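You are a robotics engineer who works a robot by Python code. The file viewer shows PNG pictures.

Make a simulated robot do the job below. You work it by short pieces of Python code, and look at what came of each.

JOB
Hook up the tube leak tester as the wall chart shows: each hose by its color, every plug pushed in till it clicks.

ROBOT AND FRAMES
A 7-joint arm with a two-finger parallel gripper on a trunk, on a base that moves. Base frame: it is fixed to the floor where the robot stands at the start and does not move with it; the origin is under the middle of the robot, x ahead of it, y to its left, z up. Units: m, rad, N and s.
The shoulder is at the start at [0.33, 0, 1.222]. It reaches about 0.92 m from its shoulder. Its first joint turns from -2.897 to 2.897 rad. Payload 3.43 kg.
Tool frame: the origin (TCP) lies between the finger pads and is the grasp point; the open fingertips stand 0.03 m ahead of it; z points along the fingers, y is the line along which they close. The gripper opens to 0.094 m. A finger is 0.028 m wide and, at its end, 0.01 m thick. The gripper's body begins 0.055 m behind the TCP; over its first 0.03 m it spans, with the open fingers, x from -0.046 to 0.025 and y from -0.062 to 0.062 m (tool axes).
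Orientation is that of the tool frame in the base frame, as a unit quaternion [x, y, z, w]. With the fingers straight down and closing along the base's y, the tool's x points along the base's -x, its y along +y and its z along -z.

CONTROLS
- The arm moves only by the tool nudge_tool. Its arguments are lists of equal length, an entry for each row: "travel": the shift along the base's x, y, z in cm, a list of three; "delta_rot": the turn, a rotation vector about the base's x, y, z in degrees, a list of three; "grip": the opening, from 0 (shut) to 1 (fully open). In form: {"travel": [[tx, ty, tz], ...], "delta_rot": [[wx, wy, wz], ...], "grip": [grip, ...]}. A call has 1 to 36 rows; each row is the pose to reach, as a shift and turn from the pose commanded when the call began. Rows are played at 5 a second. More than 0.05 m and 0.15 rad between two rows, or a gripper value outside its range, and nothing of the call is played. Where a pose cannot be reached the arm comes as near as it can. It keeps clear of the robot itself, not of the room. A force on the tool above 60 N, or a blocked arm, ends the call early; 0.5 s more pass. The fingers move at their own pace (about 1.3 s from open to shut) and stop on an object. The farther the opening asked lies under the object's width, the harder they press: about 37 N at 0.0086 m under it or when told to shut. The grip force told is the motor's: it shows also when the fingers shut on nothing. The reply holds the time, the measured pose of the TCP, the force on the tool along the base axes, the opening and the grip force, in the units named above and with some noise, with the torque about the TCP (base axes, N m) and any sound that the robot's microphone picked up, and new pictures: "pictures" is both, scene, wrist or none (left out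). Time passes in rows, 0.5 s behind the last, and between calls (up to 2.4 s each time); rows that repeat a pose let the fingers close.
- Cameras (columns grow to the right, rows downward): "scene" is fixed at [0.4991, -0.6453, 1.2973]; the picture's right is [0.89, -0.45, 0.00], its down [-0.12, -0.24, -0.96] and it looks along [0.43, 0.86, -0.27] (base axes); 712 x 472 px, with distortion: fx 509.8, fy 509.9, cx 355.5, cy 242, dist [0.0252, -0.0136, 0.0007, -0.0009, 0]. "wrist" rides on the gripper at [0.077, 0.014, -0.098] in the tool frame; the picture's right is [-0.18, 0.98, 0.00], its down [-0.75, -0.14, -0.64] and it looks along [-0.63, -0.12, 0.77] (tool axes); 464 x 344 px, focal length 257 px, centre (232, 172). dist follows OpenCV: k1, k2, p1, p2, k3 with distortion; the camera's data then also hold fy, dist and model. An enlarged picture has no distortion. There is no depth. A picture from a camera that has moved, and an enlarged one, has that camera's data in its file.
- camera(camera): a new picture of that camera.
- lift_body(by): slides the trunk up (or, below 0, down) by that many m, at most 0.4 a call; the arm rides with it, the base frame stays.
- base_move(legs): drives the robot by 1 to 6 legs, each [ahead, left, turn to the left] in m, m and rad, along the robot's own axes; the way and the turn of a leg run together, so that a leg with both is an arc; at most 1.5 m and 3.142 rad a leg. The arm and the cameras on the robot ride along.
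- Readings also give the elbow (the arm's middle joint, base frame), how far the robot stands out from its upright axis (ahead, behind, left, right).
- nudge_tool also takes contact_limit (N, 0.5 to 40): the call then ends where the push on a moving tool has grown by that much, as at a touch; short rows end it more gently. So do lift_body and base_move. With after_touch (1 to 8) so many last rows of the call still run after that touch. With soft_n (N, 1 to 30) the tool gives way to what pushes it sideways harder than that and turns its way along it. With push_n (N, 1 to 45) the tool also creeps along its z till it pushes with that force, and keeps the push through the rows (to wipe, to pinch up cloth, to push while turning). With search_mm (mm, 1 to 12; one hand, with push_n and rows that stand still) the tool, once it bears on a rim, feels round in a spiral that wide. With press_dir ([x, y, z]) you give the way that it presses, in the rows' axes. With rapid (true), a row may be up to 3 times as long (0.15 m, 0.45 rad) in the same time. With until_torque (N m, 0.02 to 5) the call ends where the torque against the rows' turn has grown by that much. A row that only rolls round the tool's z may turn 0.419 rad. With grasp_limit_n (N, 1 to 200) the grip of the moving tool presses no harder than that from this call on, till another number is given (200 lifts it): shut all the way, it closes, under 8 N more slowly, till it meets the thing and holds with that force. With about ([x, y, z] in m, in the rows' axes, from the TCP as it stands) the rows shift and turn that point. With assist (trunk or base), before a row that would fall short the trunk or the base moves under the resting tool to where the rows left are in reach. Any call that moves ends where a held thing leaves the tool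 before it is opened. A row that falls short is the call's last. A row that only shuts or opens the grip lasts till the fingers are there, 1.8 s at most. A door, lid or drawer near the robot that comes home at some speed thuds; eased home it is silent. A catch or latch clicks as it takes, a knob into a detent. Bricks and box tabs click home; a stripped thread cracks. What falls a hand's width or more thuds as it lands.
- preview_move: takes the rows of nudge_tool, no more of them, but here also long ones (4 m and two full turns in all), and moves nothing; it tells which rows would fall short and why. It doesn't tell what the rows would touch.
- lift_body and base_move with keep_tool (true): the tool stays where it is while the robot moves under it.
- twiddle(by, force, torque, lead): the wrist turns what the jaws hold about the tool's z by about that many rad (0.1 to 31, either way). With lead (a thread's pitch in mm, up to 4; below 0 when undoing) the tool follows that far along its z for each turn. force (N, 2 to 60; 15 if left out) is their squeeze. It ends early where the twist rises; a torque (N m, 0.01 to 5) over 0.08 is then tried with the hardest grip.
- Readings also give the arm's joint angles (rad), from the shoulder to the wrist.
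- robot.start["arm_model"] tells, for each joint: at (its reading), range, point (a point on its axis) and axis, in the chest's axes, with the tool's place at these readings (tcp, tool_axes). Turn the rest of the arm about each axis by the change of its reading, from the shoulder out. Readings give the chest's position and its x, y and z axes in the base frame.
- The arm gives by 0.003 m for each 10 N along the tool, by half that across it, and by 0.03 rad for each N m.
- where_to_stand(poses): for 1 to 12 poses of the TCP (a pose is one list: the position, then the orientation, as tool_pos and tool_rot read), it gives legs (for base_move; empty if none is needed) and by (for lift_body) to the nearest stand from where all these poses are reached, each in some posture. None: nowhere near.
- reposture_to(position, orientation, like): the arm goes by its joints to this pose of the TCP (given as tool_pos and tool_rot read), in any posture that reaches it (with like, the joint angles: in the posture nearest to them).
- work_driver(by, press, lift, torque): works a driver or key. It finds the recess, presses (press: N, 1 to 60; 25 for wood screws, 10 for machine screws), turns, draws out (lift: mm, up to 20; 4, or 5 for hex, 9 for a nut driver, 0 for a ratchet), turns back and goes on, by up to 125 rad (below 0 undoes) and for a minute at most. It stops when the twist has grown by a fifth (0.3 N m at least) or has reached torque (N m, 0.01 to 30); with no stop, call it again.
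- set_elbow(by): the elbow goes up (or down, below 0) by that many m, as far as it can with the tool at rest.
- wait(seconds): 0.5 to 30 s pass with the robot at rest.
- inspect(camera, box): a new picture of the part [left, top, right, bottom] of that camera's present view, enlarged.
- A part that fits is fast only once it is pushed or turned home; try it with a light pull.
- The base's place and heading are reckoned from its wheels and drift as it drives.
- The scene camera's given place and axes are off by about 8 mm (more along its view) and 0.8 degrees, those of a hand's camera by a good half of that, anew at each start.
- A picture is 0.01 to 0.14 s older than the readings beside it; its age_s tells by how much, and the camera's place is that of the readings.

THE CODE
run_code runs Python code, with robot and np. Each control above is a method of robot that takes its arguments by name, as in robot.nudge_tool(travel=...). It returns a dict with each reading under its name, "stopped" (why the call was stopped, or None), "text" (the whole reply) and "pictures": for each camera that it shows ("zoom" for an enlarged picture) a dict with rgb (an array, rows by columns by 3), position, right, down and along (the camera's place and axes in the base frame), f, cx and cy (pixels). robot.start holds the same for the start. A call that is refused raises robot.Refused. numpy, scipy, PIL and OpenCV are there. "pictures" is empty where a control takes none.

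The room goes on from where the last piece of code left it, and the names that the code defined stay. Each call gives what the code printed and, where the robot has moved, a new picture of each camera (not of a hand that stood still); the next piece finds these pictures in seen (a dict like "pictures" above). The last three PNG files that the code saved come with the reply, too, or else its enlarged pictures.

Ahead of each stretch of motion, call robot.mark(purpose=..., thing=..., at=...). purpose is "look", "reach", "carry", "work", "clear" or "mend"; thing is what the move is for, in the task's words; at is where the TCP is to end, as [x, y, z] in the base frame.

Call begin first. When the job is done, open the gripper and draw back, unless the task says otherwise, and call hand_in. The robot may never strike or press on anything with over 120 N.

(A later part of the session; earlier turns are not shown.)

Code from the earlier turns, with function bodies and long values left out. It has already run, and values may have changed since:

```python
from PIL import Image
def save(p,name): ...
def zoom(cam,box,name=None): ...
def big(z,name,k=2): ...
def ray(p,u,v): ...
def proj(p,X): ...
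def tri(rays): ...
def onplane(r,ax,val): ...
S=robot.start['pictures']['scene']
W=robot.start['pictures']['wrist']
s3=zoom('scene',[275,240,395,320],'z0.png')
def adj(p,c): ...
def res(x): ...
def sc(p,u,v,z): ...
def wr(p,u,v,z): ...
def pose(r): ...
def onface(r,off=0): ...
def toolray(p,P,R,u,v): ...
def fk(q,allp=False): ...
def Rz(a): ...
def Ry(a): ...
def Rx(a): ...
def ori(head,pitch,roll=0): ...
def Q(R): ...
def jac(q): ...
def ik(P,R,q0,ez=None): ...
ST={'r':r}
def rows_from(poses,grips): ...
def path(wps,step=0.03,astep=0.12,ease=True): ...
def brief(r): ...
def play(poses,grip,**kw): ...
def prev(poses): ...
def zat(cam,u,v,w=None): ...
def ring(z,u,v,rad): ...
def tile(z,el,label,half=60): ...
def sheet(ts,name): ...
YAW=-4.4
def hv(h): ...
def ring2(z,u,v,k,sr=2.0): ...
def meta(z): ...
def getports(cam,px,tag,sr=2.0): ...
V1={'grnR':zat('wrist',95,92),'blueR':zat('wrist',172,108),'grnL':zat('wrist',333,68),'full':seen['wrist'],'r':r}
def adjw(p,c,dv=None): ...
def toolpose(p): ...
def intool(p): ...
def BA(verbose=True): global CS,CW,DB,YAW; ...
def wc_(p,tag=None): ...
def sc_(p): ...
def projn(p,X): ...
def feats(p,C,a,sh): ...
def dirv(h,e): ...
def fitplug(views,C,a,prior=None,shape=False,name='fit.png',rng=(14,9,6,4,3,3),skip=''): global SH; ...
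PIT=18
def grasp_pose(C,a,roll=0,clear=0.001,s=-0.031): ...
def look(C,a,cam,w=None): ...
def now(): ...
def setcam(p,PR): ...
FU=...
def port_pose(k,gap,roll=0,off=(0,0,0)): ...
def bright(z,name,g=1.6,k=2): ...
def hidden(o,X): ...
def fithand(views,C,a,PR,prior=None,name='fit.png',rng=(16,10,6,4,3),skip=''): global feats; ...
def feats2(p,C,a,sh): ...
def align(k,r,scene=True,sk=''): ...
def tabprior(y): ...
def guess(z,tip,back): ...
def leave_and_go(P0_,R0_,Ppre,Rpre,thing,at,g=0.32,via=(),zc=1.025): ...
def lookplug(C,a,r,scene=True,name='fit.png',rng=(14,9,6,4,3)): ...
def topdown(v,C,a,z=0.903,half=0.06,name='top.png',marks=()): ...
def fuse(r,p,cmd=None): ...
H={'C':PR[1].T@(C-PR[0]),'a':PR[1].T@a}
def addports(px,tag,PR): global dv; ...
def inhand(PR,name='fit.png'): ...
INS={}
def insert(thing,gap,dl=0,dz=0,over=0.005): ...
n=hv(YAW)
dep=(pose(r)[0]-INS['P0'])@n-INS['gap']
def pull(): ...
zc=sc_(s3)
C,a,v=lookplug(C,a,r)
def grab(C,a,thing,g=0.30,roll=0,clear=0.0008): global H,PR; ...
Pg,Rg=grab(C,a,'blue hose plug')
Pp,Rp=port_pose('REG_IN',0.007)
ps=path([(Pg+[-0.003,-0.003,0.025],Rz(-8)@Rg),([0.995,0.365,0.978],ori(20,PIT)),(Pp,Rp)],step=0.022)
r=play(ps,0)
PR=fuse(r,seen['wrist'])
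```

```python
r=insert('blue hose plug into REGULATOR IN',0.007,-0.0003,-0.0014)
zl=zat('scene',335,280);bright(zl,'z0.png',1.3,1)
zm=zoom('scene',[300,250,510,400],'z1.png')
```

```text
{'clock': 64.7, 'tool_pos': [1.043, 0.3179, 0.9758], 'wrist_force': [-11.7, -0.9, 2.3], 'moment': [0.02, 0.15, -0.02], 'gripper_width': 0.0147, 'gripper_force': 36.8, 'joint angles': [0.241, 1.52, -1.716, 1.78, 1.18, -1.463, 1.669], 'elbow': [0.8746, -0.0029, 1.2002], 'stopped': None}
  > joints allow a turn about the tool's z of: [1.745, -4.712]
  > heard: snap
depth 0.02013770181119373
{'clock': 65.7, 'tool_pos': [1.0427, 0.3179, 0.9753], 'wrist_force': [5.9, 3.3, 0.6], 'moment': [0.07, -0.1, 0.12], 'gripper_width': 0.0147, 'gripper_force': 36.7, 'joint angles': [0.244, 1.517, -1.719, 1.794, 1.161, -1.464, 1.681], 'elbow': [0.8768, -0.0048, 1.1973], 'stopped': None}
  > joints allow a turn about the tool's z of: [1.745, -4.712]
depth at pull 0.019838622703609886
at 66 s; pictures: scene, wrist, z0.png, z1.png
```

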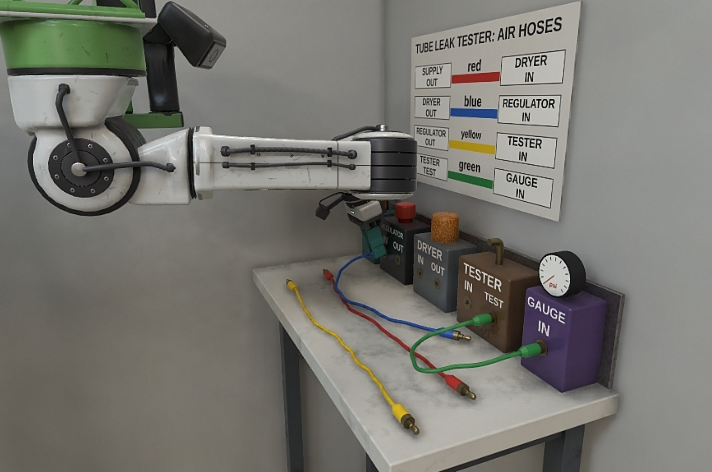

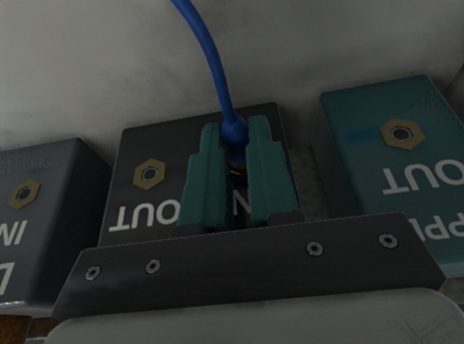

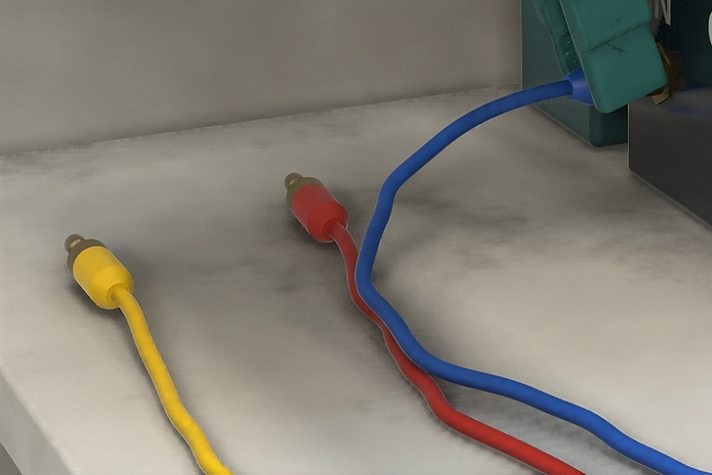

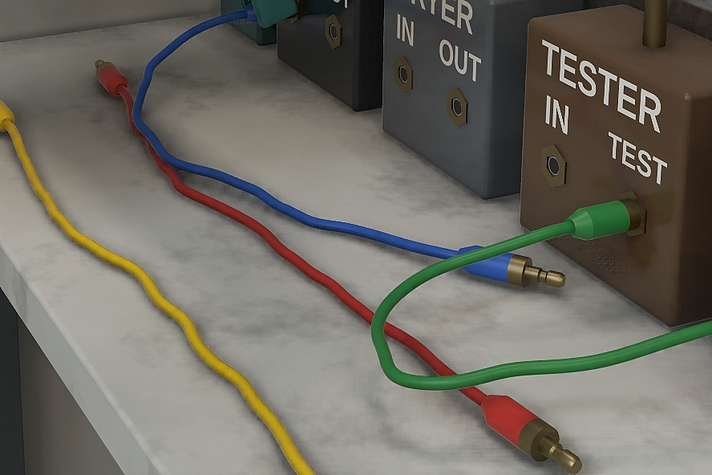

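```python
PR=fuse(r,seen['wrist']);addports({'SUP':(402,133),'REG_OUT':(149,173),'DRY_IN':(24,193)},'v9',PR)
zc=sc_(zl);C,a=guess(zc,(293,181),(334,227));C,a=fitplug([zc],C,a,prior=tabprior,rng=(6,4,3))
Pg,Rg=grasp_pose(C,a)
def leave_and_go(Ppre,Rpre,thing,at,g=0.32,via=(),zc=1.015,turn=0):
    n=hv(YAW);P0_,R0_=INS['P'],INS['R']
    up=P0_-n*0.02;up[2]=zc
    robot.mark(purpose='clear',thing=INS['thing'],at=list(up))
    play([(P0_,R0_)],0.32)
    robot.mark(purpose='reach',thing=thing,at=list(at))
    ps=path([(up,Rz(turn)@R0_)]+list(via)+[(Ppre,Rpre)],step=0.03,astep=0.135)
    return play(ps,list(np.linspace(0.32,g,len(ps))))
r=leave_and_go(Pg+[0,0.004,0.03],Rg,'red hose plug',Pg,via=[([0.96,0.345,1.005],ori(65,PIT))],turn=5)
C,a,v=lookplug(C,a,r)
```

```text
fuse [-0.4 -0.5 -0.1] [ 0.2  0.2 -0.1] [0.2 0.4 0.3] actual-cmd [1.9 0.5 1.7] [ 0.27 -0.47  0.04]
SUP 228.9 181.9 score 0.48 scale 0.968
REG_OUT 239.9 181.0 score 0.57 scale 0.984
DRY_IN 148.1 180.2 score 0.43 scale 0.999
cost 16.103956439533636 CS [ 0.0025  0.0004 -0.0014 -0.004   0.0169 -0.0102] CW [-0.0042 -0.0029 -0.0071 -0.0009  0.0052  0.0036] sd [0.0003 0.0007 0.0005 0.0017 0.0013 0.0009] DB [-0.0002  0.0006  0.0009] yaw -4.478869413481112 fo [ 0.0002 -0.0002] sd line [0.0013 0.0004 0.0008]
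v6 [ 0.0045  0.1603  0.0541  0.0384 -0.0417  0.1204]
v8 [-0.1631 -0.0154  0.2192 -0.1778 -0.0684  0.0877]
v9 [ 0.0812 -0.1375 -0.1364 -0.1504  0.0526 -0.5317]
len 0.05541602818973936
plug [0.9421 0.3636 0.908 ] head,elev [81.3024  0.43  ] cost 7.2
{'clock': 66.5, 'tool_pos': [1.0423, 0.3181, 0.9742], 'wrist_force': [-0.3, -0.2, 0.5], 'moment': [-0.01, -0.01, 0.02], 'gripper_width': 0.0298, 'gripper_force': 0.0, 'joint angles': [0.241, 1.517, -1.716, 1.784, 1.173, -1.466, 1.67], 'elbow': [0.8769, -0.0051, 1.1952], 'stopped': None}
  > joints allow a turn about the tool's z of: [1.745, -4.712]
{'clock': 69.8, 'tool_pos': [0.9364, 0.3386, 0.9657], 'wrist_force': [0.0, 0.6, -0.2], 'moment': [0.04, 0.0, 0.01], 'gripper_width': 0.0298, 'gripper_force': 0.1, 'joint angles': [0.398, 1.517, -1.73, 2.07, 1.36, -1.15, 0.286], 'elbow': [0.863, -0.0612, 1.1947], 'stopped': None}
  > joints allow a turn about the tool's z of: [2.793, -3.316]
  fuse [-0.3 -0.4  0.8] [ 0.6 -0.6 -0.7] [-0.4  1.3 -0.1] actual-cmd [-1.4 -2.   0.9] [0.22 0.07 0.07]
plug [0.9424 0.3624 0.908 ] head,elev [81.4568 -0.02  ] cost 6.7
at 70 s; pictures: scene, wrist, ports_wrist.png, fit.png
```

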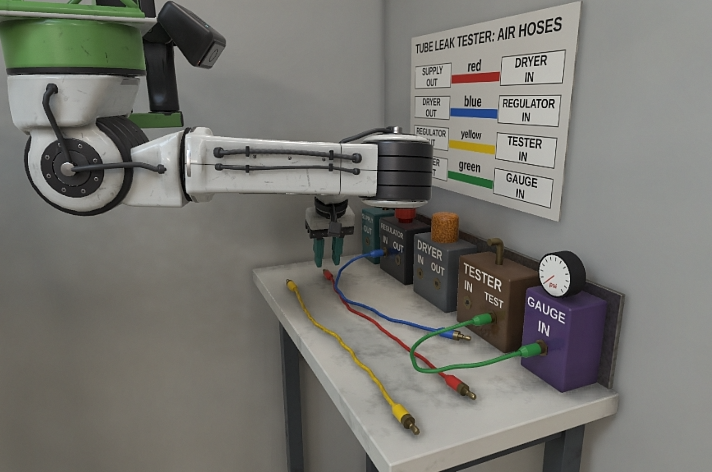

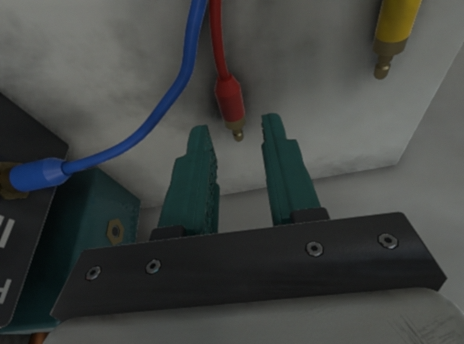

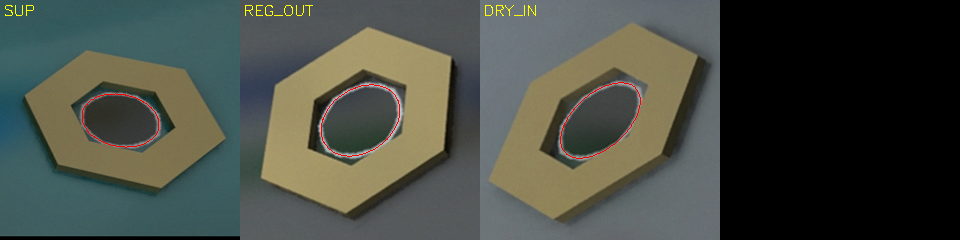

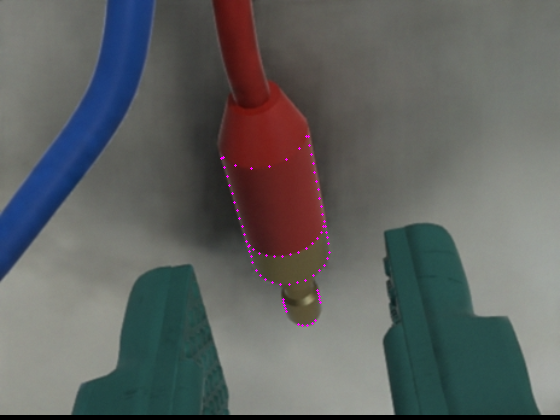

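```python
w=wc_(setcam(W,FU['v0']),'v0')
im=Image.fromarray(np.clip(W['rgb'][0:110,270:370]*1.8,0,255).astype(np.uint8)).resize((600,660),Image.BICUBIC);im.save('z0.png')
for uv in((312,2),(309,20),(306,75)):print(onplane(ray(w,*uv),2,0))
w1_=wc_(setcam(V1['full'],FU['v1']),'v1')
o,d=ray(sc_(S),385,100);print([onplane((o,d),1,y) for y in(.48,.5,.52,.55)])
```

```text
[0.7749 0.4886 0.    ]
[0.8438 0.4758 0.    ]
[1.0983 0.4616 0.    ]
[array([1.1653, 0.48  , 1.283 ]), array([1.1772, 0.5   , 1.2827]), array([1.189 , 0.52  , 1.2825]), array([1.2067, 0.55  , 1.2822])]
at 70 s; pictures: z0.png
```

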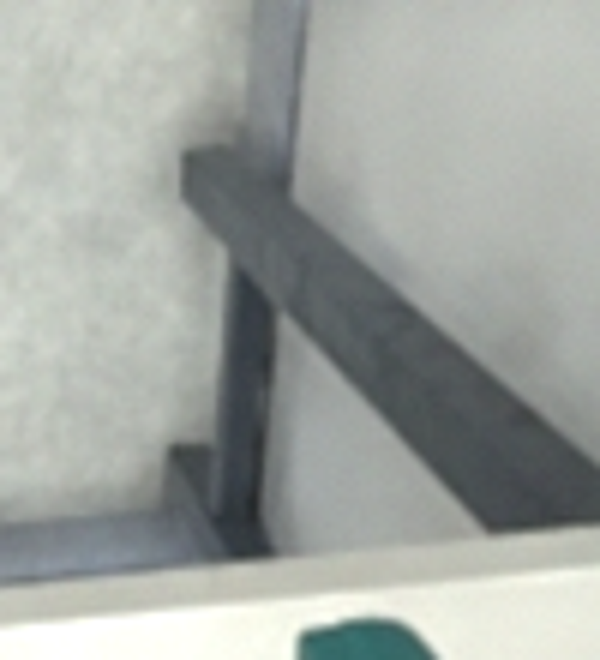

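```python
Pg,Rg=grab(C,a,'red hose plug')
Pp,Rp=port_pose('SUP',0.007,roll=8);print(Pp,Rp[:,2])
robot.mark(purpose='carry',thing='red hose plug',at=list(Pp))
ps=path([(Pg+[0.002,0.02,0.02],Rz(-6)@Rg),([0.98,0.405,0.974],ori(28,PIT,6)),(Pp,Rp)],step=0.02)
r=play(ps,0)
```

```text
{'clock': 71.5, 'tool_pos': [0.937, 0.3359, 0.934], 'wrist_force': [-0.4, 0.4, 0.8], 'moment': [-0.03, -0.03, 0.0], 'gripper_width': 0.0298, 'gripper_force': 0.0, 'joint angles': [0.403, 1.466, -1.78, 2.053, 1.295, -1.129, 0.279], 'elbow': [0.8629, -0.063, 1.1752], 'stopped': None}
  > joints allow a turn about the tool's z of: [3.142, -3.316]
{'clock': 72.5, 'tool_pos': [0.9374, 0.336, 0.9343], 'wrist_force': [-0.7, 1.0, 0.8], 'moment': [0.0, 0.0, 0.0], 'gripper_width': 0.0146, 'gripper_force': 37.2, 'joint angles': [0.403, 1.466, -1.778, 2.051, 1.295, -1.131, 0.278], 'elbow': [0.8629, -0.063, 1.1752], 'stopped': None}
  > mean force: [-0.22, -0.14, 0.04]
  > joints allow a turn about the tool's z of: [3.142, -3.316]
  fuse [-0.6  0.  -0.9] [ 0.8 -0.6  1. ] [-0.2  0.7 -0.1] actual-cmd [-0.4  0.2  1.3] [ 0.12  0.09 -0.18]
plug [0.9419 0.3621 0.9086] head,elev [81.3757 -0.1113] cost 3.8
in tool {'C': array([-0.0168,  0.0001,  0.0335]), 'a': array([-0.9499,  0.0017,  0.3126])}
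[1.0237 0.4145 0.9763] [ 0.322   0.1069 -0.9407]
{'clock': 75.9, 'tool_pos': [1.0234, 0.4129, 0.9789], 'wrist_force': [0.5, -0.1, -0.8], 'moment': [0.0, 0.02, -0.01], 'gripper_width': 0.0146, 'gripper_force': 37.0, 'joint angles': [0.077, 1.433, -1.628, 1.693, 1.091, -1.445, 1.759], 'elbow': [0.8774, 0.0575, 1.1694], 'stopped': None}
  > joints allow a turn about the tool's z of: [2.618, -4.887]
at 76 s; pictures: scene, wrist, hand.png
```

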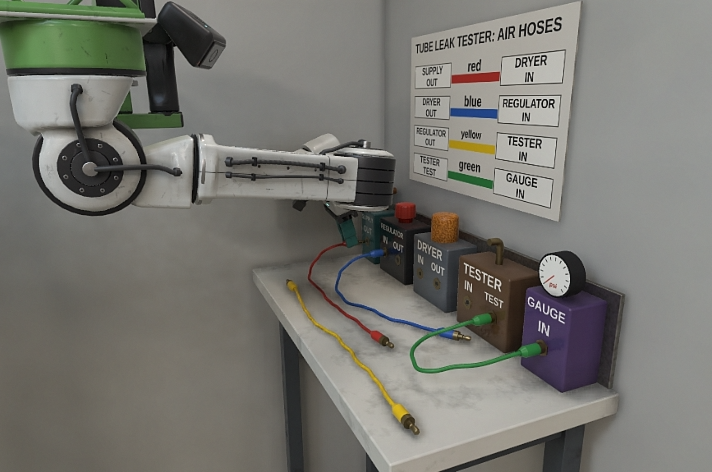

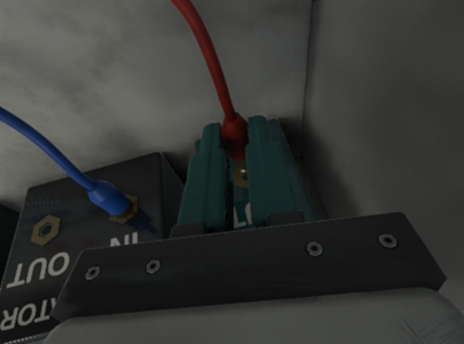

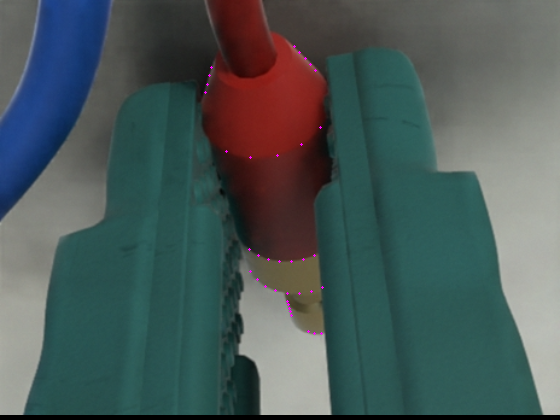

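```python
A=align('SUP',r)
```

```text
fuse [-0.1 -0.4  0.5] [ 0.2 -0.5 -0.1] [-0.1  1.1 -0.4] actual-cmd [-0.3 -1.2  2.1] [-0.01 -0.04 -0.36]
plug [1.0523 0.4145 0.9507] head,elev [-4.6876  0.312 ] cost 4.2
wrist only, in tool [-0.0184 -0.0001  0.0355] [-0.9512  0.005   0.3085] tip [1.0722 0.4129 0.9509]
plug [1.0504 0.4148 0.952 ] head,elev [-4.5677 -0.1578] cost 10.4
both, in tool [-0.017   0.0002  0.0337] [-0.9486  0.006   0.3164] tip [1.0704 0.4132 0.952 ]
port px pred 273.0 271.7 found 269.8 271.6 0.06247132642150819 0.9992577904477755
port by wrist - map (mm) [-0.  -0.6 -0.2]
tip->port  wrist [ 5.   0.9 -1.1]  both/map [ 6.9  1.3 -1.9]  nominal [ 7.1  1.5 -2.1]
at 76 s; pictures: fit.png, port.png
```

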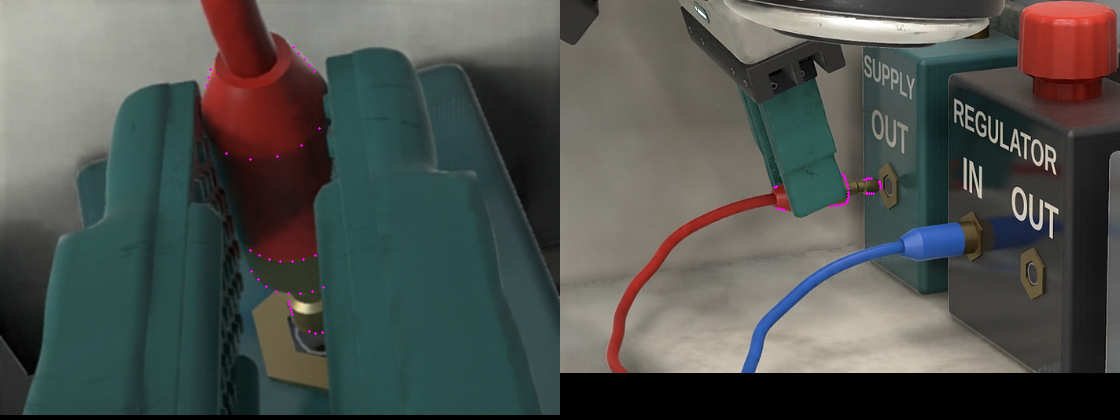

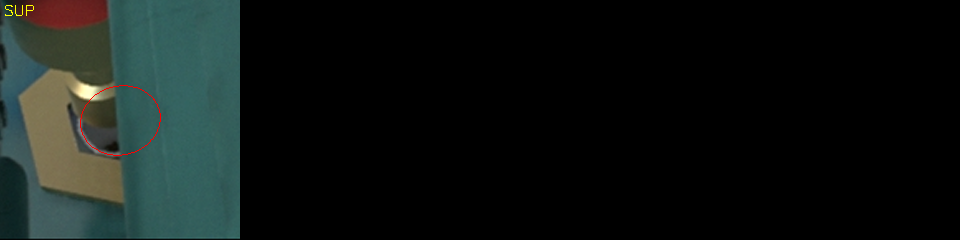

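```python
r=insert('red hose plug into SUPPLY OUT',0.007,0.0008,-0.0014)
zl=zat('scene',380,338);bright(zl,'z0.png',1.3,1)
zm=zoom('scene',[270,230,510,400],'z1.png')
```

```text
{'clock': 78.9, 'tool_pos': [1.0504, 0.4139, 0.9774], 'wrist_force': [-12.7, -4.0, 5.5], 'moment': [-0.12, 0.21, -0.11], 'gripper_width': 0.0146, 'gripper_force': 36.9, 'joint angles': [0.054, 1.44, -1.627, 1.585, 1.119, -1.405, 1.677], 'elbow': [0.8744, 0.0638, 1.174], 'stopped': None}
  > joints allow a turn about the tool's z of: [2.618, -4.712]
  > heard: snap
depth 0.019798662521872887
{'clock': 79.7, 'tool_pos': [1.05, 0.4139, 0.9769], 'wrist_force': [5.0, -1.0, 0.6], 'moment': [-0.05, -0.08, 0.04], 'gripper_width': 0.0146, 'gripper_force': 37.0, 'joint angles': [0.059, 1.436, -1.63, 1.599, 1.1, -1.407, 1.691], 'elbow': [0.8763, 0.0639, 1.1702], 'stopped': None}
  > joints allow a turn about the tool's z of: [2.618, -4.712]
depth at pull 0.019399884041265834
at 80 s; pictures: scene, wrist, z0.png, z1.png
```

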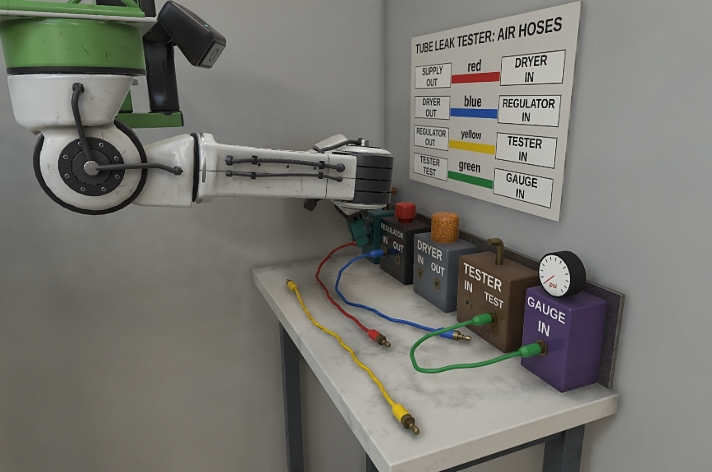

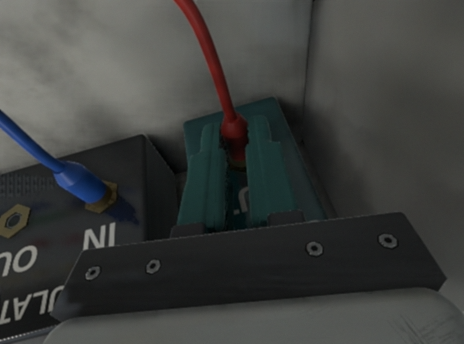

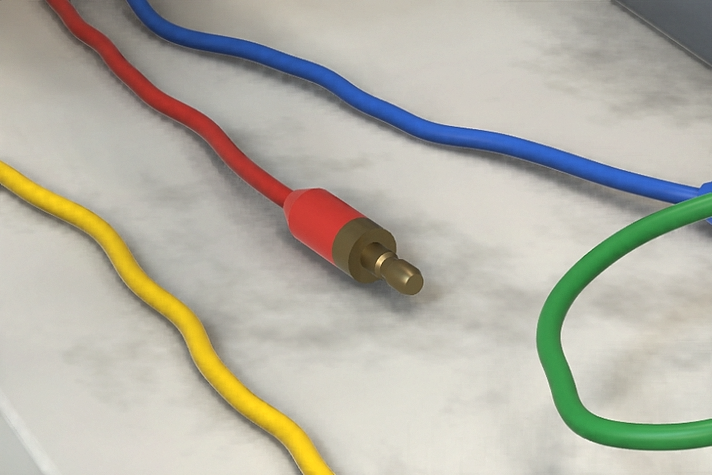

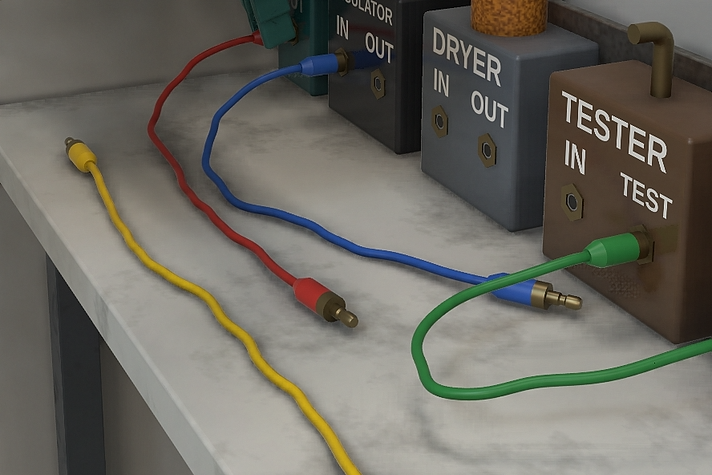

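```python
zc=sc_(zl);CR,aR=guess(zc,(414,284),(293,205));CR,aR=fitplug([zc],CR,aR,prior=tabprior,rng=(6,4,3),name='fit2.png')
C,a=guess(sc_(zm),(579,303),(490,283));zc=sc_(zat('scene',455,335));C,a=fitplug([zc],C,a,prior=tabprior,rng=(8,6,4,3),skip='e',name='fit2.png')
Pg,Rg=grasp_pose(C,a);print(Pg)
r=leave_and_go(Pg-a*0.006+[0,0,0.03],Rg,'blue hose second plug',Pg,via=[([0.985,0.2,1.03],ori(-35,PIT,2)),([0.972,0.015,1.005],ori(-62,PIT))],zc=1.02)
C,a,v=lookplug(C,a,r)
```

```text
len 0.057764437139856295
plug [0.8856 0.0129 0.9081] head,elev [-85.3211  -0.3648] cost 5.0
len 0.055581539739404544
plug [ 1.0053 -0.0345  0.9081] head,elev [-58.7629   0.0049] cost 5.2
[ 0.9913 -0.0114  0.9341]
{'clock': 80.6, 'tool_pos': [1.049, 0.4133, 0.9754], 'wrist_force': [-0.1, 1.2, 0.7], 'moment': [0.0, 0.0, -0.01], 'gripper_width': 0.0303, 'gripper_force': 0.0, 'joint angles': [0.059, 1.435, -1.63, 1.597, 1.1, -1.403, 1.684], 'elbow': [0.8761, 0.0639, 1.1722], 'stopped': None}
  > joints allow a turn about the tool's z of: [2.618, -4.712]
{'clock': 84.6, 'tool_pos': [0.9878, -0.0061, 0.9635], 'wrist_force': [0.8, 0.0, 0.7], 'moment': [-0.03, 0.0, 0.0], 'gripper_width': 0.0303, 'gripper_force': 0.1, 'joint angles': [0.941, 1.543, -1.791, 2.169, 1.183, -1.611, 2.283], 'elbow': [0.7545, -0.2308, 1.2025], 'stopped': None}
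  > joints allow a turn about the tool's z of: [0.873, -5.411]
  fuse [-0.7  0.3 -0.2] [ 0.9 -0.2  0.9] [-0.3 -0.1 -0.8] actual-cmd [ 0.2 -0.1 -0.3] [-0.05 -0.02  0.06]
plug [ 1.0061 -0.0345  0.9076] head,elev [-58.5651   0.0815] cost 6.3
at 85 s; pictures: scene, wrist, fit2.png, fit.png
```

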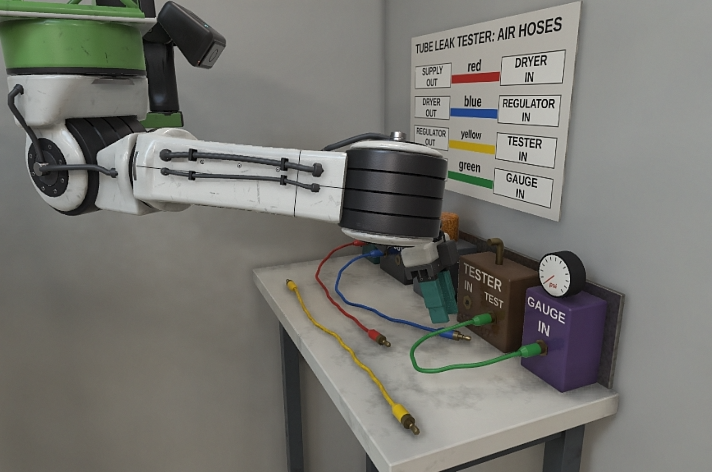

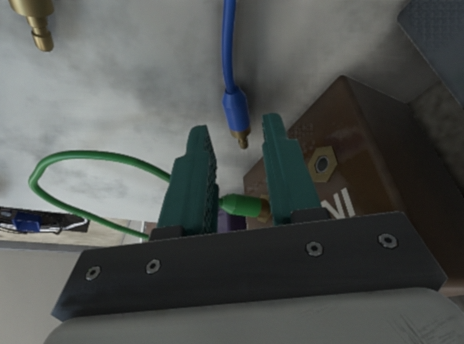

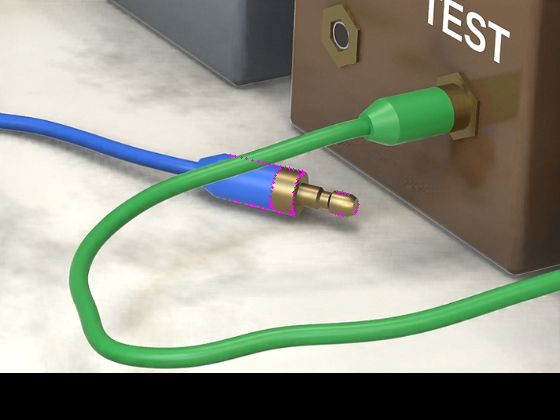

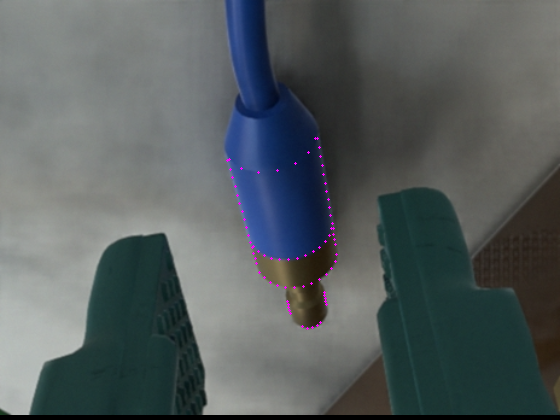

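```python
h=np.degrees(np.arctan2(a[1],a[0]))
Pg,Rg=grab(C-hv(h+90)*0.002,a,'blue hose second plug')
Pp,Rp=port_pose('DRY_OUT',0.007);print(Pp)
robot.mark(purpose='carry',thing='blue hose second plug',at=list(Pp))
ps=path([(Pg+[-0.006,0.014,0.027],Rz(6)@Rg),(Pp+[-0.009,-0.02,0.001],Rz(-9)@Rp),(Pp,Rp)],step=0.022)
r=play(ps,0)
```

```text
{'clock': 86.4, 'tool_pos': [0.9899, -0.0122, 0.9362], 'wrist_force': [0.2, -0.7, 0.6], 'moment': [0.03, 0.01, 0.0], 'gripper_width': 0.0276, 'gripper_force': 0.0, 'joint angles': [0.942, 1.511, -1.854, 2.136, 1.121, -1.569, 2.274], 'elbow': [0.7522, -0.233, 1.1902], 'stopped': None}
  > joints allow a turn about the tool's z of: [0.873, -5.411]
{'clock': 87.2, 'tool_pos': [0.9894, -0.0118, 0.9362], 'wrist_force': [0.9, -0.3, 0.5], 'moment': [0.02, -0.02, -0.02], 'gripper_width': 0.0143, 'gripper_force': 37.0, 'joint angles': [0.942, 1.511, -1.854, 2.138, 1.122, -1.571, 2.274], 'elbow': [0.7522, -0.233, 1.1902], 'stopped': None}
  > mean force: [0.13, 0.26, -0.15]
  > joints allow a turn about the tool's z of: [0.873, -5.411]
  fuse [-0.4  0.6  1.1] [-0.  -0.5 -0.4] [ 0.6 -0.1 -0.9] actual-cmd [-0.5  0.2  1.3] [-0.18  0.06 -0.2 ]
plug [ 1.0036 -0.0349  0.9083] head,elev [-58.3514   0.1584] cost 4.4
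in tool {'C': array([-0.0168,  0.0002,  0.0337]), 'a': array([-0.9512,  0.0073,  0.3084])}
[0.999  0.0972 0.9769]
{'clock': 89.6, 'tool_pos': [0.9966, 0.0947, 0.9772], 'wrist_force': [0.2, 0.8, -1.5], 'moment': [-0.04, -0.01, -0.02], 'gripper_width': 0.0142, 'gripper_force': 37.1, 'joint angles': [0.84, 1.599, -1.799, 2.236, 1.126, -1.361, 1.559], 'elbow': [0.7808, -0.2031, 1.2234], 'stopped': None}
  > joints allow a turn about the tool's z of: [1.745, -3.665]
at 90 s; pictures: scene, wrist, hand.png
```

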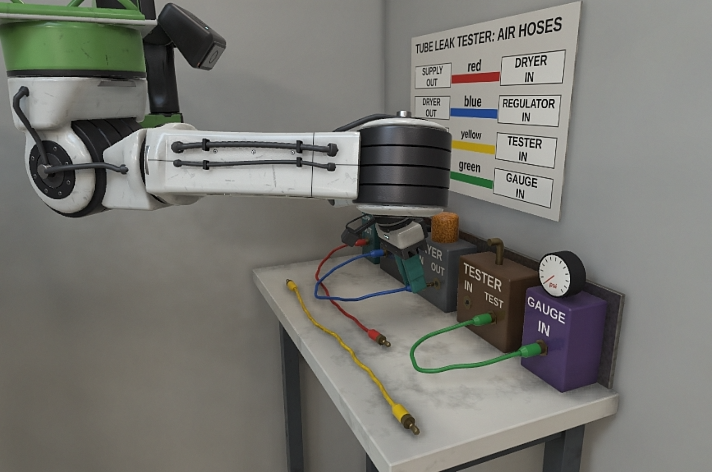

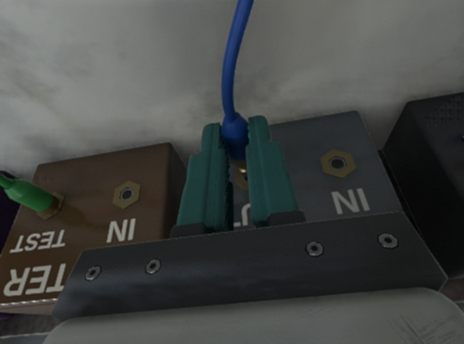

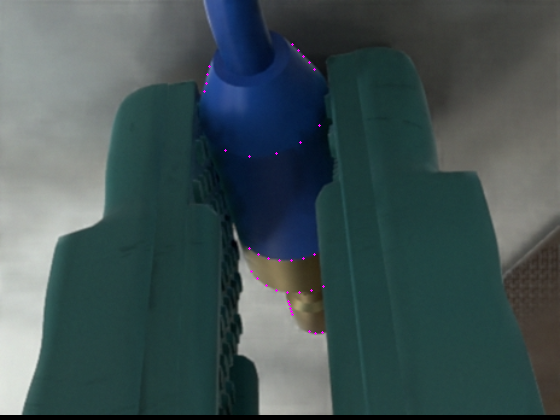

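```python
A=align('DRY_OUT',r)
```

```text
fuse [-0.3 -0.6 -1. ] [0.9 0.5 0.2] [-0.7  0.2  1. ] actual-cmd [-2.  -1.9  1.4] [-0.2  -0.31 -0.21]
plug [1.024  0.0928 0.9511] head,elev [-4.8804  0.3553] cost 3.9
wrist only, in tool [-0.0173 -0.      0.0343] [-0.9514  0.0039  0.3079] tip [1.0439 0.0911 0.9512]
plug [1.0235 0.0929 0.9515] head,elev [-4.7943  0.3132] cost 6.7
both, in tool [-0.017   0.0001  0.0338] [-0.9512  0.0054  0.3086] tip [1.0435 0.0913 0.9516]
port px pred 280.9 277.8 found 274.7 278.0 0.1119451373819565 0.9251075507793078
port by wrist - map (mm) [-0.1 -1.2 -0.2]
tip->port  wrist [ 8.1  1.3 -1.4]  both/map [ 8.6  2.4 -1.6]  nominal [ 8.7  2.3 -1.6]
at 90 s; pictures: fit.png, port.png
```

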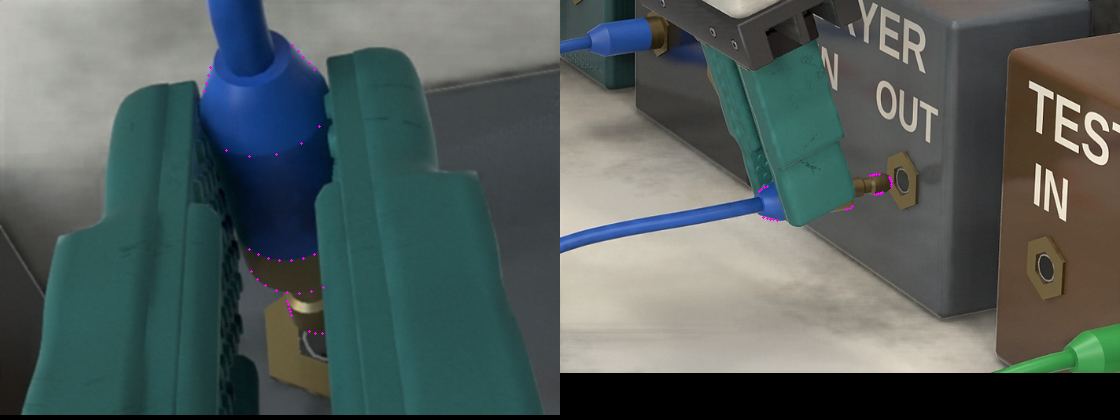

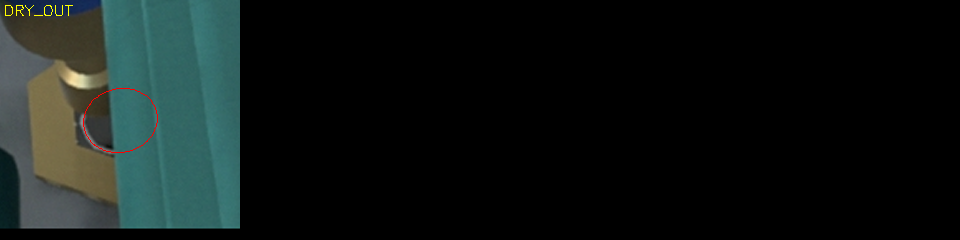

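```python
addports({'DRY_IN':(338,163),'TES_IN':(127,194)},'va',A['PR'])
r=insert('blue hose plug into DRYER OUT',0.0078,0.0007,-0.0009)
zl=zat('scene',380,338);zc=sc_(zl);CR,aR=fitplug([zc],CR,aR,prior=tabprior,rng=(10,6,4,3),name='fit2.png')
```

```text
DRY_IN 231.5 178.8 score 0.39 scale 0.975
TES_IN 234.5 178.2 score 0.6 scale 0.99
cost 17.11484247832378 CS [ 0.0024  0.0003 -0.0015 -0.0039  0.0168 -0.0102] CW [-0.0042 -0.0029 -0.0071 -0.0011  0.0051  0.0038] sd [0.0003 0.0007 0.0005 0.0017 0.0013 0.0009] DB [-0.0001  0.0009  0.0008] yaw -4.482079809136182 fo [ 0.0002 -0.0002] sd line [0.0013 0.0003 0.0008]
v8 [-0.225  -0.077   0.2066 -0.291  -0.0289  0.064 ]
v9 [ 0.0256 -0.2048 -0.1478 -0.2665  0.0872 -0.544 ]
va [ 0.2505  0.4744  0.1959  0.4081 -0.2469  0.2822]
{'clock': 92.5, 'tool_pos': [1.0259, 0.0948, 0.9764], 'wrist_force': [-12.1, -2.0, 0.9], 'moment': [-0.06, 0.2, -0.08], 'gripper_width': 0.0142, 'gripper_force': 36.9, 'joint angles': [0.803, 1.602, -1.789, 2.128, 1.171, -1.33, 1.484], 'elbow': [0.7921, -0.1933, 1.2242], 'stopped': None}
  > joints allow a turn about the tool's z of: [1.92, -4.363]
  > heard: snap
depth 0.02111172984891796
{'clock': 93.3, 'tool_pos': [1.0256, 0.0946, 0.976], 'wrist_force': [7.0, 1.7, -2.8], 'moment': [0.04, -0.06, 0.06], 'gripper_width': 0.0142, 'gripper_force': 37.0, 'joint angles': [0.81, 1.599, -1.791, 2.14, 1.152, -1.328, 1.491], 'elbow': [0.79, -0.1962, 1.2224], 'stopped': None}
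  > joints allow a turn about the tool's z of: [1.92, -4.189]
depth at pull 0.020828276759560546
plug [0.8855 0.0129 0.9081] head,elev [-85.3851  -0.3037] cost 5.5
at 93 s; pictures: scene, wrist, ports_wrist.png, fit2.png
```

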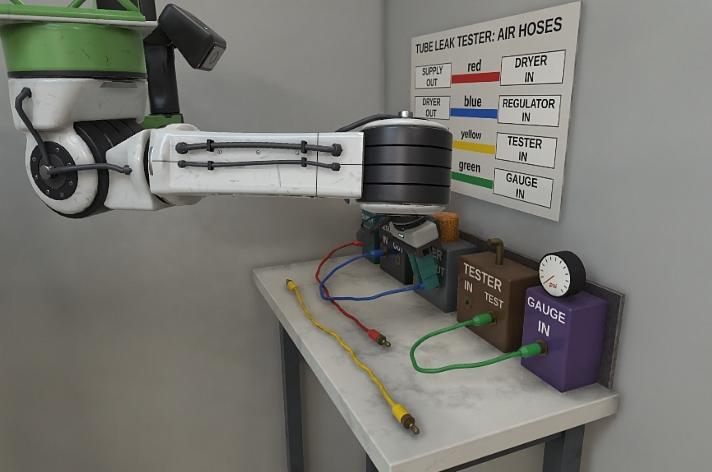

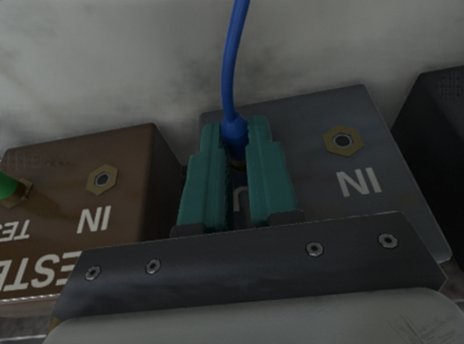

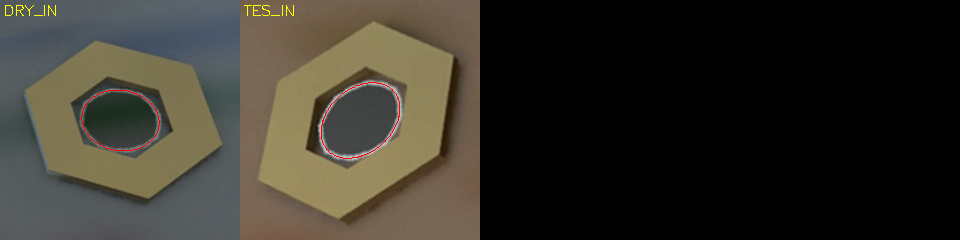

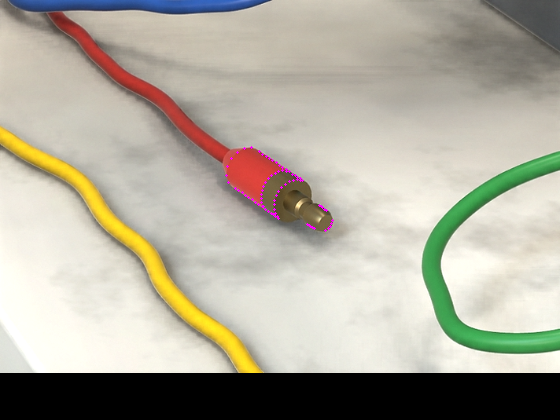

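```python
C,a=CR,aR
Pg,Rg=grasp_pose(C,a);print(Pg)
up=INS['P']-hv(YAW)*0.02;up[2]=1.015
via=[([0.91,0.045,1.005],ori(-65,PIT))]
prev(path([(up,INS['R'])]+via+[(Pg+[0,0,.03],Rg),(Pg,Rg)],step=0.03,astep=0.135))
ch=np.array(r['chest position'])
for ez in(-.03,0,.05,.1):print(ik(Pg-ch,Rg,np.array(r['joint angles']),ez))
```

```text
[0.8833 0.0398 0.9341]
14 every row is in reach
(array([ 0.9126,  1.4488, -1.8317,  2.4004,  1.2526, -1.7986,  3.002 ]), np.float64(0.012386312650438994))
(array([ 0.9123,  1.4512, -1.8328,  2.4002,  1.2535, -1.7959,  3.002 ]), np.float64(0.02724187068373758))
(array([ 0.9118,  1.4552, -1.8346,  2.4   ,  1.2551, -1.7914,  3.002 ]), np.float64(0.052233094565550295))
(array([ 0.9113,  1.4593, -1.8365,  2.3997,  1.2567, -1.7868,  3.002 ]), np.float64(0.0775233702134252))
at 93 s; pictures: scene, wrist
```

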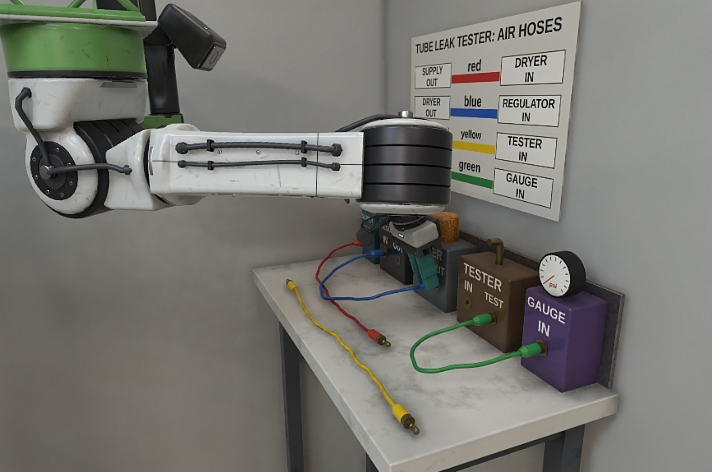

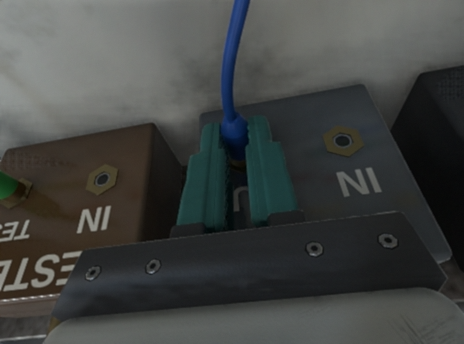

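```python
def skew(C,a,deg):
    b=Rz(deg)@a;return C-a*0.018+b*0.018,b
Pg,Rg=grasp_pose(*skew(C,a,6))
r=leave_and_go(Pg+[0,0,0.03],Rg,'red hose second plug',Pg,via=[([0.91,0.045,1.005],ori(-62,PIT))],turn=-4)
C,a,v=lookplug(C,a,r)
```

```text
{'clock': 94.3, 'tool_pos': [1.0259, 0.0946, 0.9766], 'wrist_force': [0.3, -0.7, 0.0], 'moment': [0.0, 0.0, 0.01], 'gripper_width': 0.0297, 'gripper_force': 0.1, 'joint angles': [0.805, 1.6, -1.791, 2.135, 1.155, -1.333, 1.489], 'elbow': [0.7915, -0.1934, 1.2223], 'stopped': None}
  > joints allow a turn about the tool's z of: [1.92, -4.189]
{'clock': 97.2, 'tool_pos': [0.8798, 0.0389, 0.9649], 'wrist_force': [0.2, -0.3, -1.5], 'moment': [-0.04, 0.03, 0.03], 'gripper_width': 0.0297, 'gripper_force': 0.0, 'joint angles': [0.911, 1.573, -1.801, 2.457, 1.33, -1.735, 2.943], 'elbow': [0.7629, -0.2207, 1.2115], 'stopped': None}
  > joints allow a turn about the tool's z of: [0.0, -5.934]
  fuse [-0.5 -0.5 -0.7] [ 0.6  0.5 -0.5] [-0.2  0.   1.5] actual-cmd [-2.1 -0.3  1.6] [-0.18 -0.07  0.01]
plug [0.8854 0.0123 0.908 ] head,elev [-85.6293   0.2155] cost 4.0
at 97 s; pictures: scene, wrist, fit.png
```

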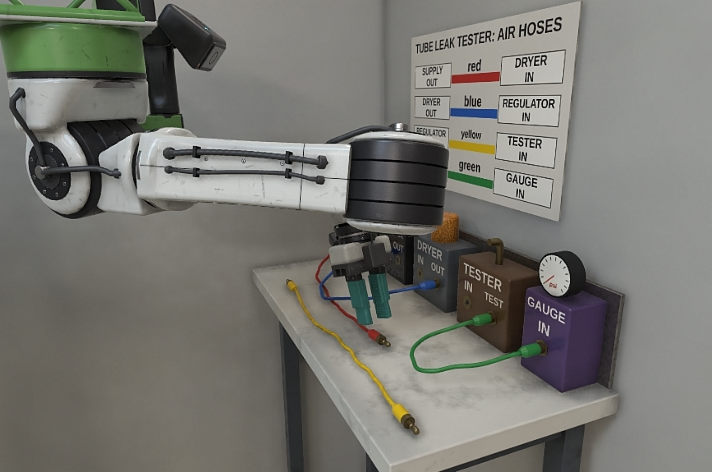

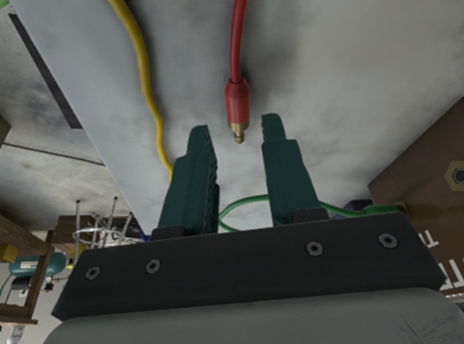

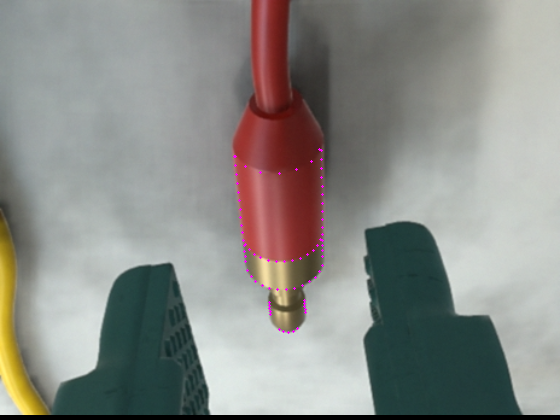

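```python
Pg,Rg=grab(*skew(C,a,6.3),'red hose second plug')
Pp,Rp=port_pose('DRY_IN',0.007);print(Pp)
robot.mark(purpose='carry',thing='red hose second plug',at=list(Pp))
ps=path([([0.886,0.052,0.956],ori(-60,PIT)),([0.922,0.10,0.998],ori(-22,PIT)),([0.968,0.154,0.992],ori(-8,PIT)),(Pp,Rp)],step=0.02)
r=play(ps,0)
```

```text
{'clock': 99.0, 'tool_pos': [0.8818, 0.0385, 0.935], 'wrist_force': [-0.5, -0.2, 0.3], 'moment': [0.01, -0.03, -0.04], 'gripper_width': 0.0297, 'gripper_force': 0.0, 'joint angles': [0.906, 1.524, -1.881, 2.429, 1.237, -1.716, 2.939], 'elbow': [0.765, -0.2196, 1.1898], 'stopped': None}
  > joints allow a turn about the tool's z of: [0.175, -6.109]
{'clock': 100.0, 'tool_pos': [0.8822, 0.0385, 0.935], 'wrist_force': [-0.7, 0.4, 0.5], 'moment': [0.0, 0.0, -0.04], 'gripper_width': 0.0149, 'gripper_force': 37.2, 'joint angles': [0.904, 1.524, -1.881, 2.428, 1.237, -1.716, 2.937], 'elbow': [0.7617, -0.219, 1.188], 'stopped': None}
  > mean force: [-0.2, 0.07, 0.1]
  > joints allow a turn about the tool's z of: [0.175, -6.109]
  fuse [-0.5 -0.4 -0.5] [ 1.1 -0.1 -0.7] [-0.8  0.6  1.6] actual-cmd [ 0.4 -0.1  1.7] [-0.11 -0.09  0.02]
plug [0.8878 0.0128 0.9088] head,elev [-79.0158   0.6663] cost 3.8
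in tool {'C': array([-0.017 ,  0.0001,  0.0337]), 'a': array([-0.9539,  0.0052,  0.3   ])}
[1.004  0.1608 0.9771]
{'clock': 103.5, 'tool_pos': [1.0033, 0.1607, 0.9768], 'wrist_force': [-0.7, 0.0, -0.8], 'moment': [0.0, 0.04, 0.01], 'gripper_width': 0.0149, 'gripper_force': 37.4, 'joint angles': [0.667, 1.627, -1.82, 2.166, 1.159, -1.346, 1.66], 'elbow': [0.8256, -0.1542, 1.2366], 'stopped': None}
  > joints allow a turn about the tool's z of: [1.745, -4.189]
at 103 s; pictures: scene, wrist, hand.png
```

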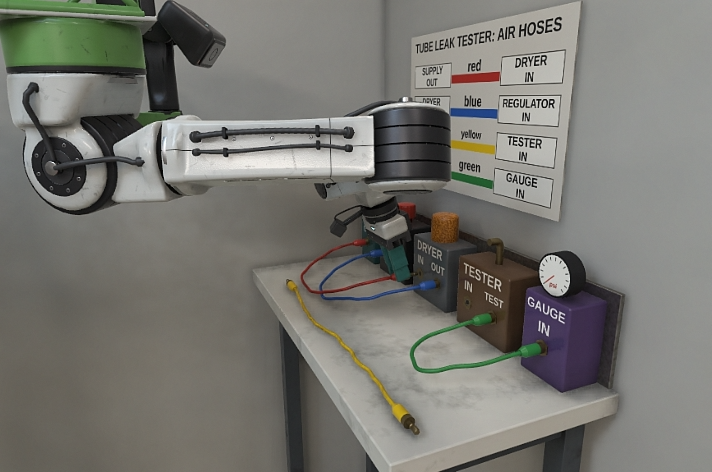

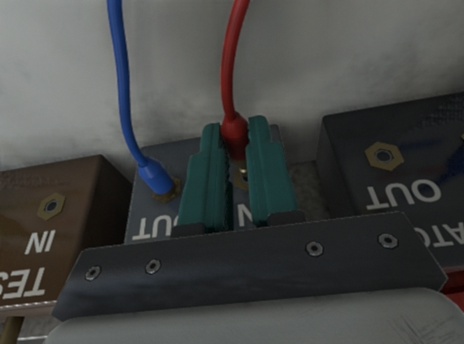

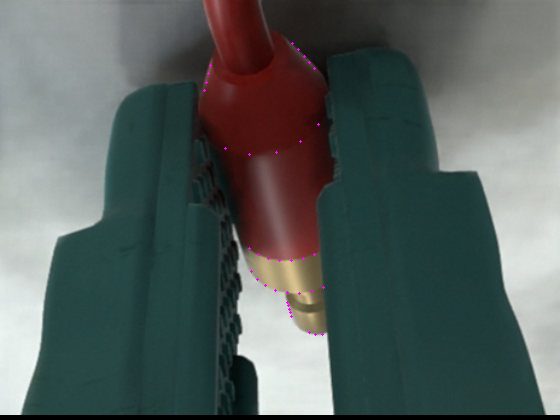

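```python
A=align('DRY_IN',r)
```

```text
fuse [-0.4  0.5 -1. ] [ 1.6 -0.1  1.2] [-1.5 -0.4 -0.3] actual-cmd [-0.3 -0.6  0.8] [ 0.24 -0.28 -0.05]
plug [1.0303 0.1581 0.9507] head,elev [-4.556   0.0688] cost 4.0
wrist only, in tool [-0.0171  0.      0.034 ] [-0.9529  0.0048  0.3031] tip [1.0502 0.1565 0.9507]
plug [1.0301 0.1582 0.9509] head,elev [-4.5336 -0.1475] cost 7.7
both, in tool [-0.017   0.0001  0.0337] [-0.9518  0.0052  0.3067] tip [1.05   0.1567 0.9508]
port px pred 270.9 279.4 found 272.1 276.1 0.10595560633054982 1.0359387736949341
port by wrist - map (mm) [ 0.   0.3 -0.7]
tip->port  wrist [ 6.9  0.9 -1.4]  both/map [ 7.1  0.5 -0.8]  nominal [ 7.1  0.5 -1. ]
at 103 s; pictures: fit.png, port.png
```

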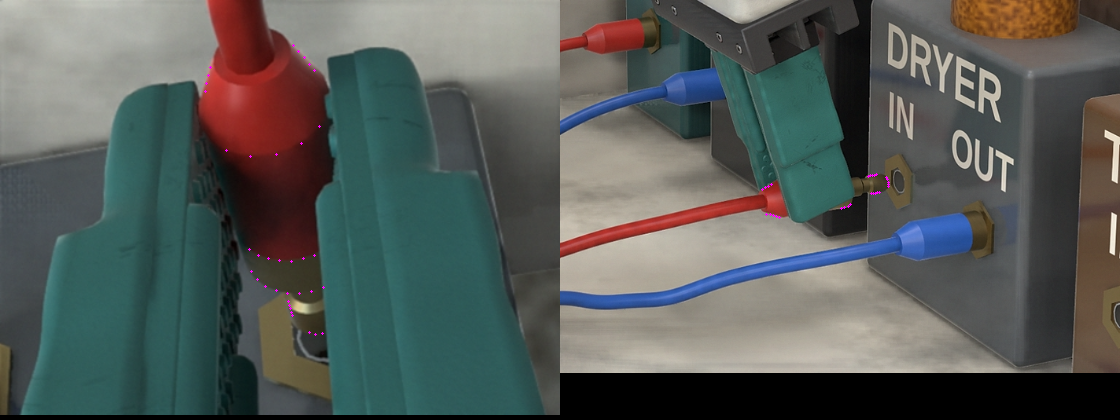

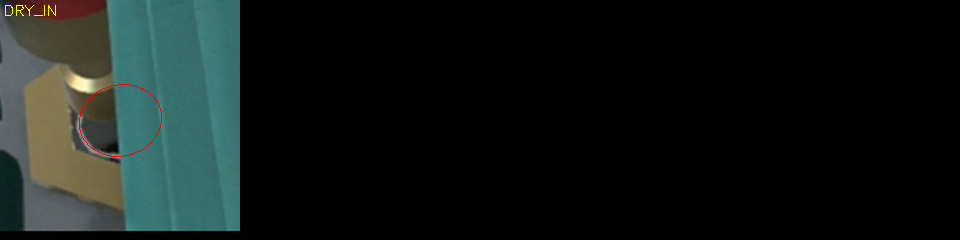

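```python
r=insert('red hose plug into DRYER IN',0.007,0.0003,-0.0007)
zl=zat('scene',315,280);bright(zl,'z0.png',1.3,1.3)
```

```text
{'clock': 106.4, 'tool_pos': [1.0306, 0.1582, 0.9768], 'wrist_force': [-9.6, -0.1, -0.8], 'moment': [0.0, 0.28, -0.07], 'gripper_width': 0.0149, 'gripper_force': 37.2, 'joint angles': [0.639, 1.616, -1.805, 2.061, 1.197, -1.333, 1.576], 'elbow': [0.8282, -0.1426, 1.2337], 'stopped': None}
  > joints allow a turn about the tool's z of: [1.745, -4.712]
  > heard: snap
depth 0.01995861437562376
{'clock': 107.2, 'tool_pos': [1.0304, 0.1581, 0.9763], 'wrist_force': [4.2, 0.8, -2.7], 'moment': [0.04, -0.02, 0.06], 'gripper_width': 0.0149, 'gripper_force': 37.0, 'joint angles': [0.644, 1.614, -1.808, 2.073, 1.178, -1.332, 1.587], 'elbow': [0.8221, -0.1459, 1.2319], 'stopped': None}
  > joints allow a turn about the tool's z of: [1.745, -4.712]
depth at pull 0.019767040739728268
at 107 s; pictures: scene, wrist, z0.png
```

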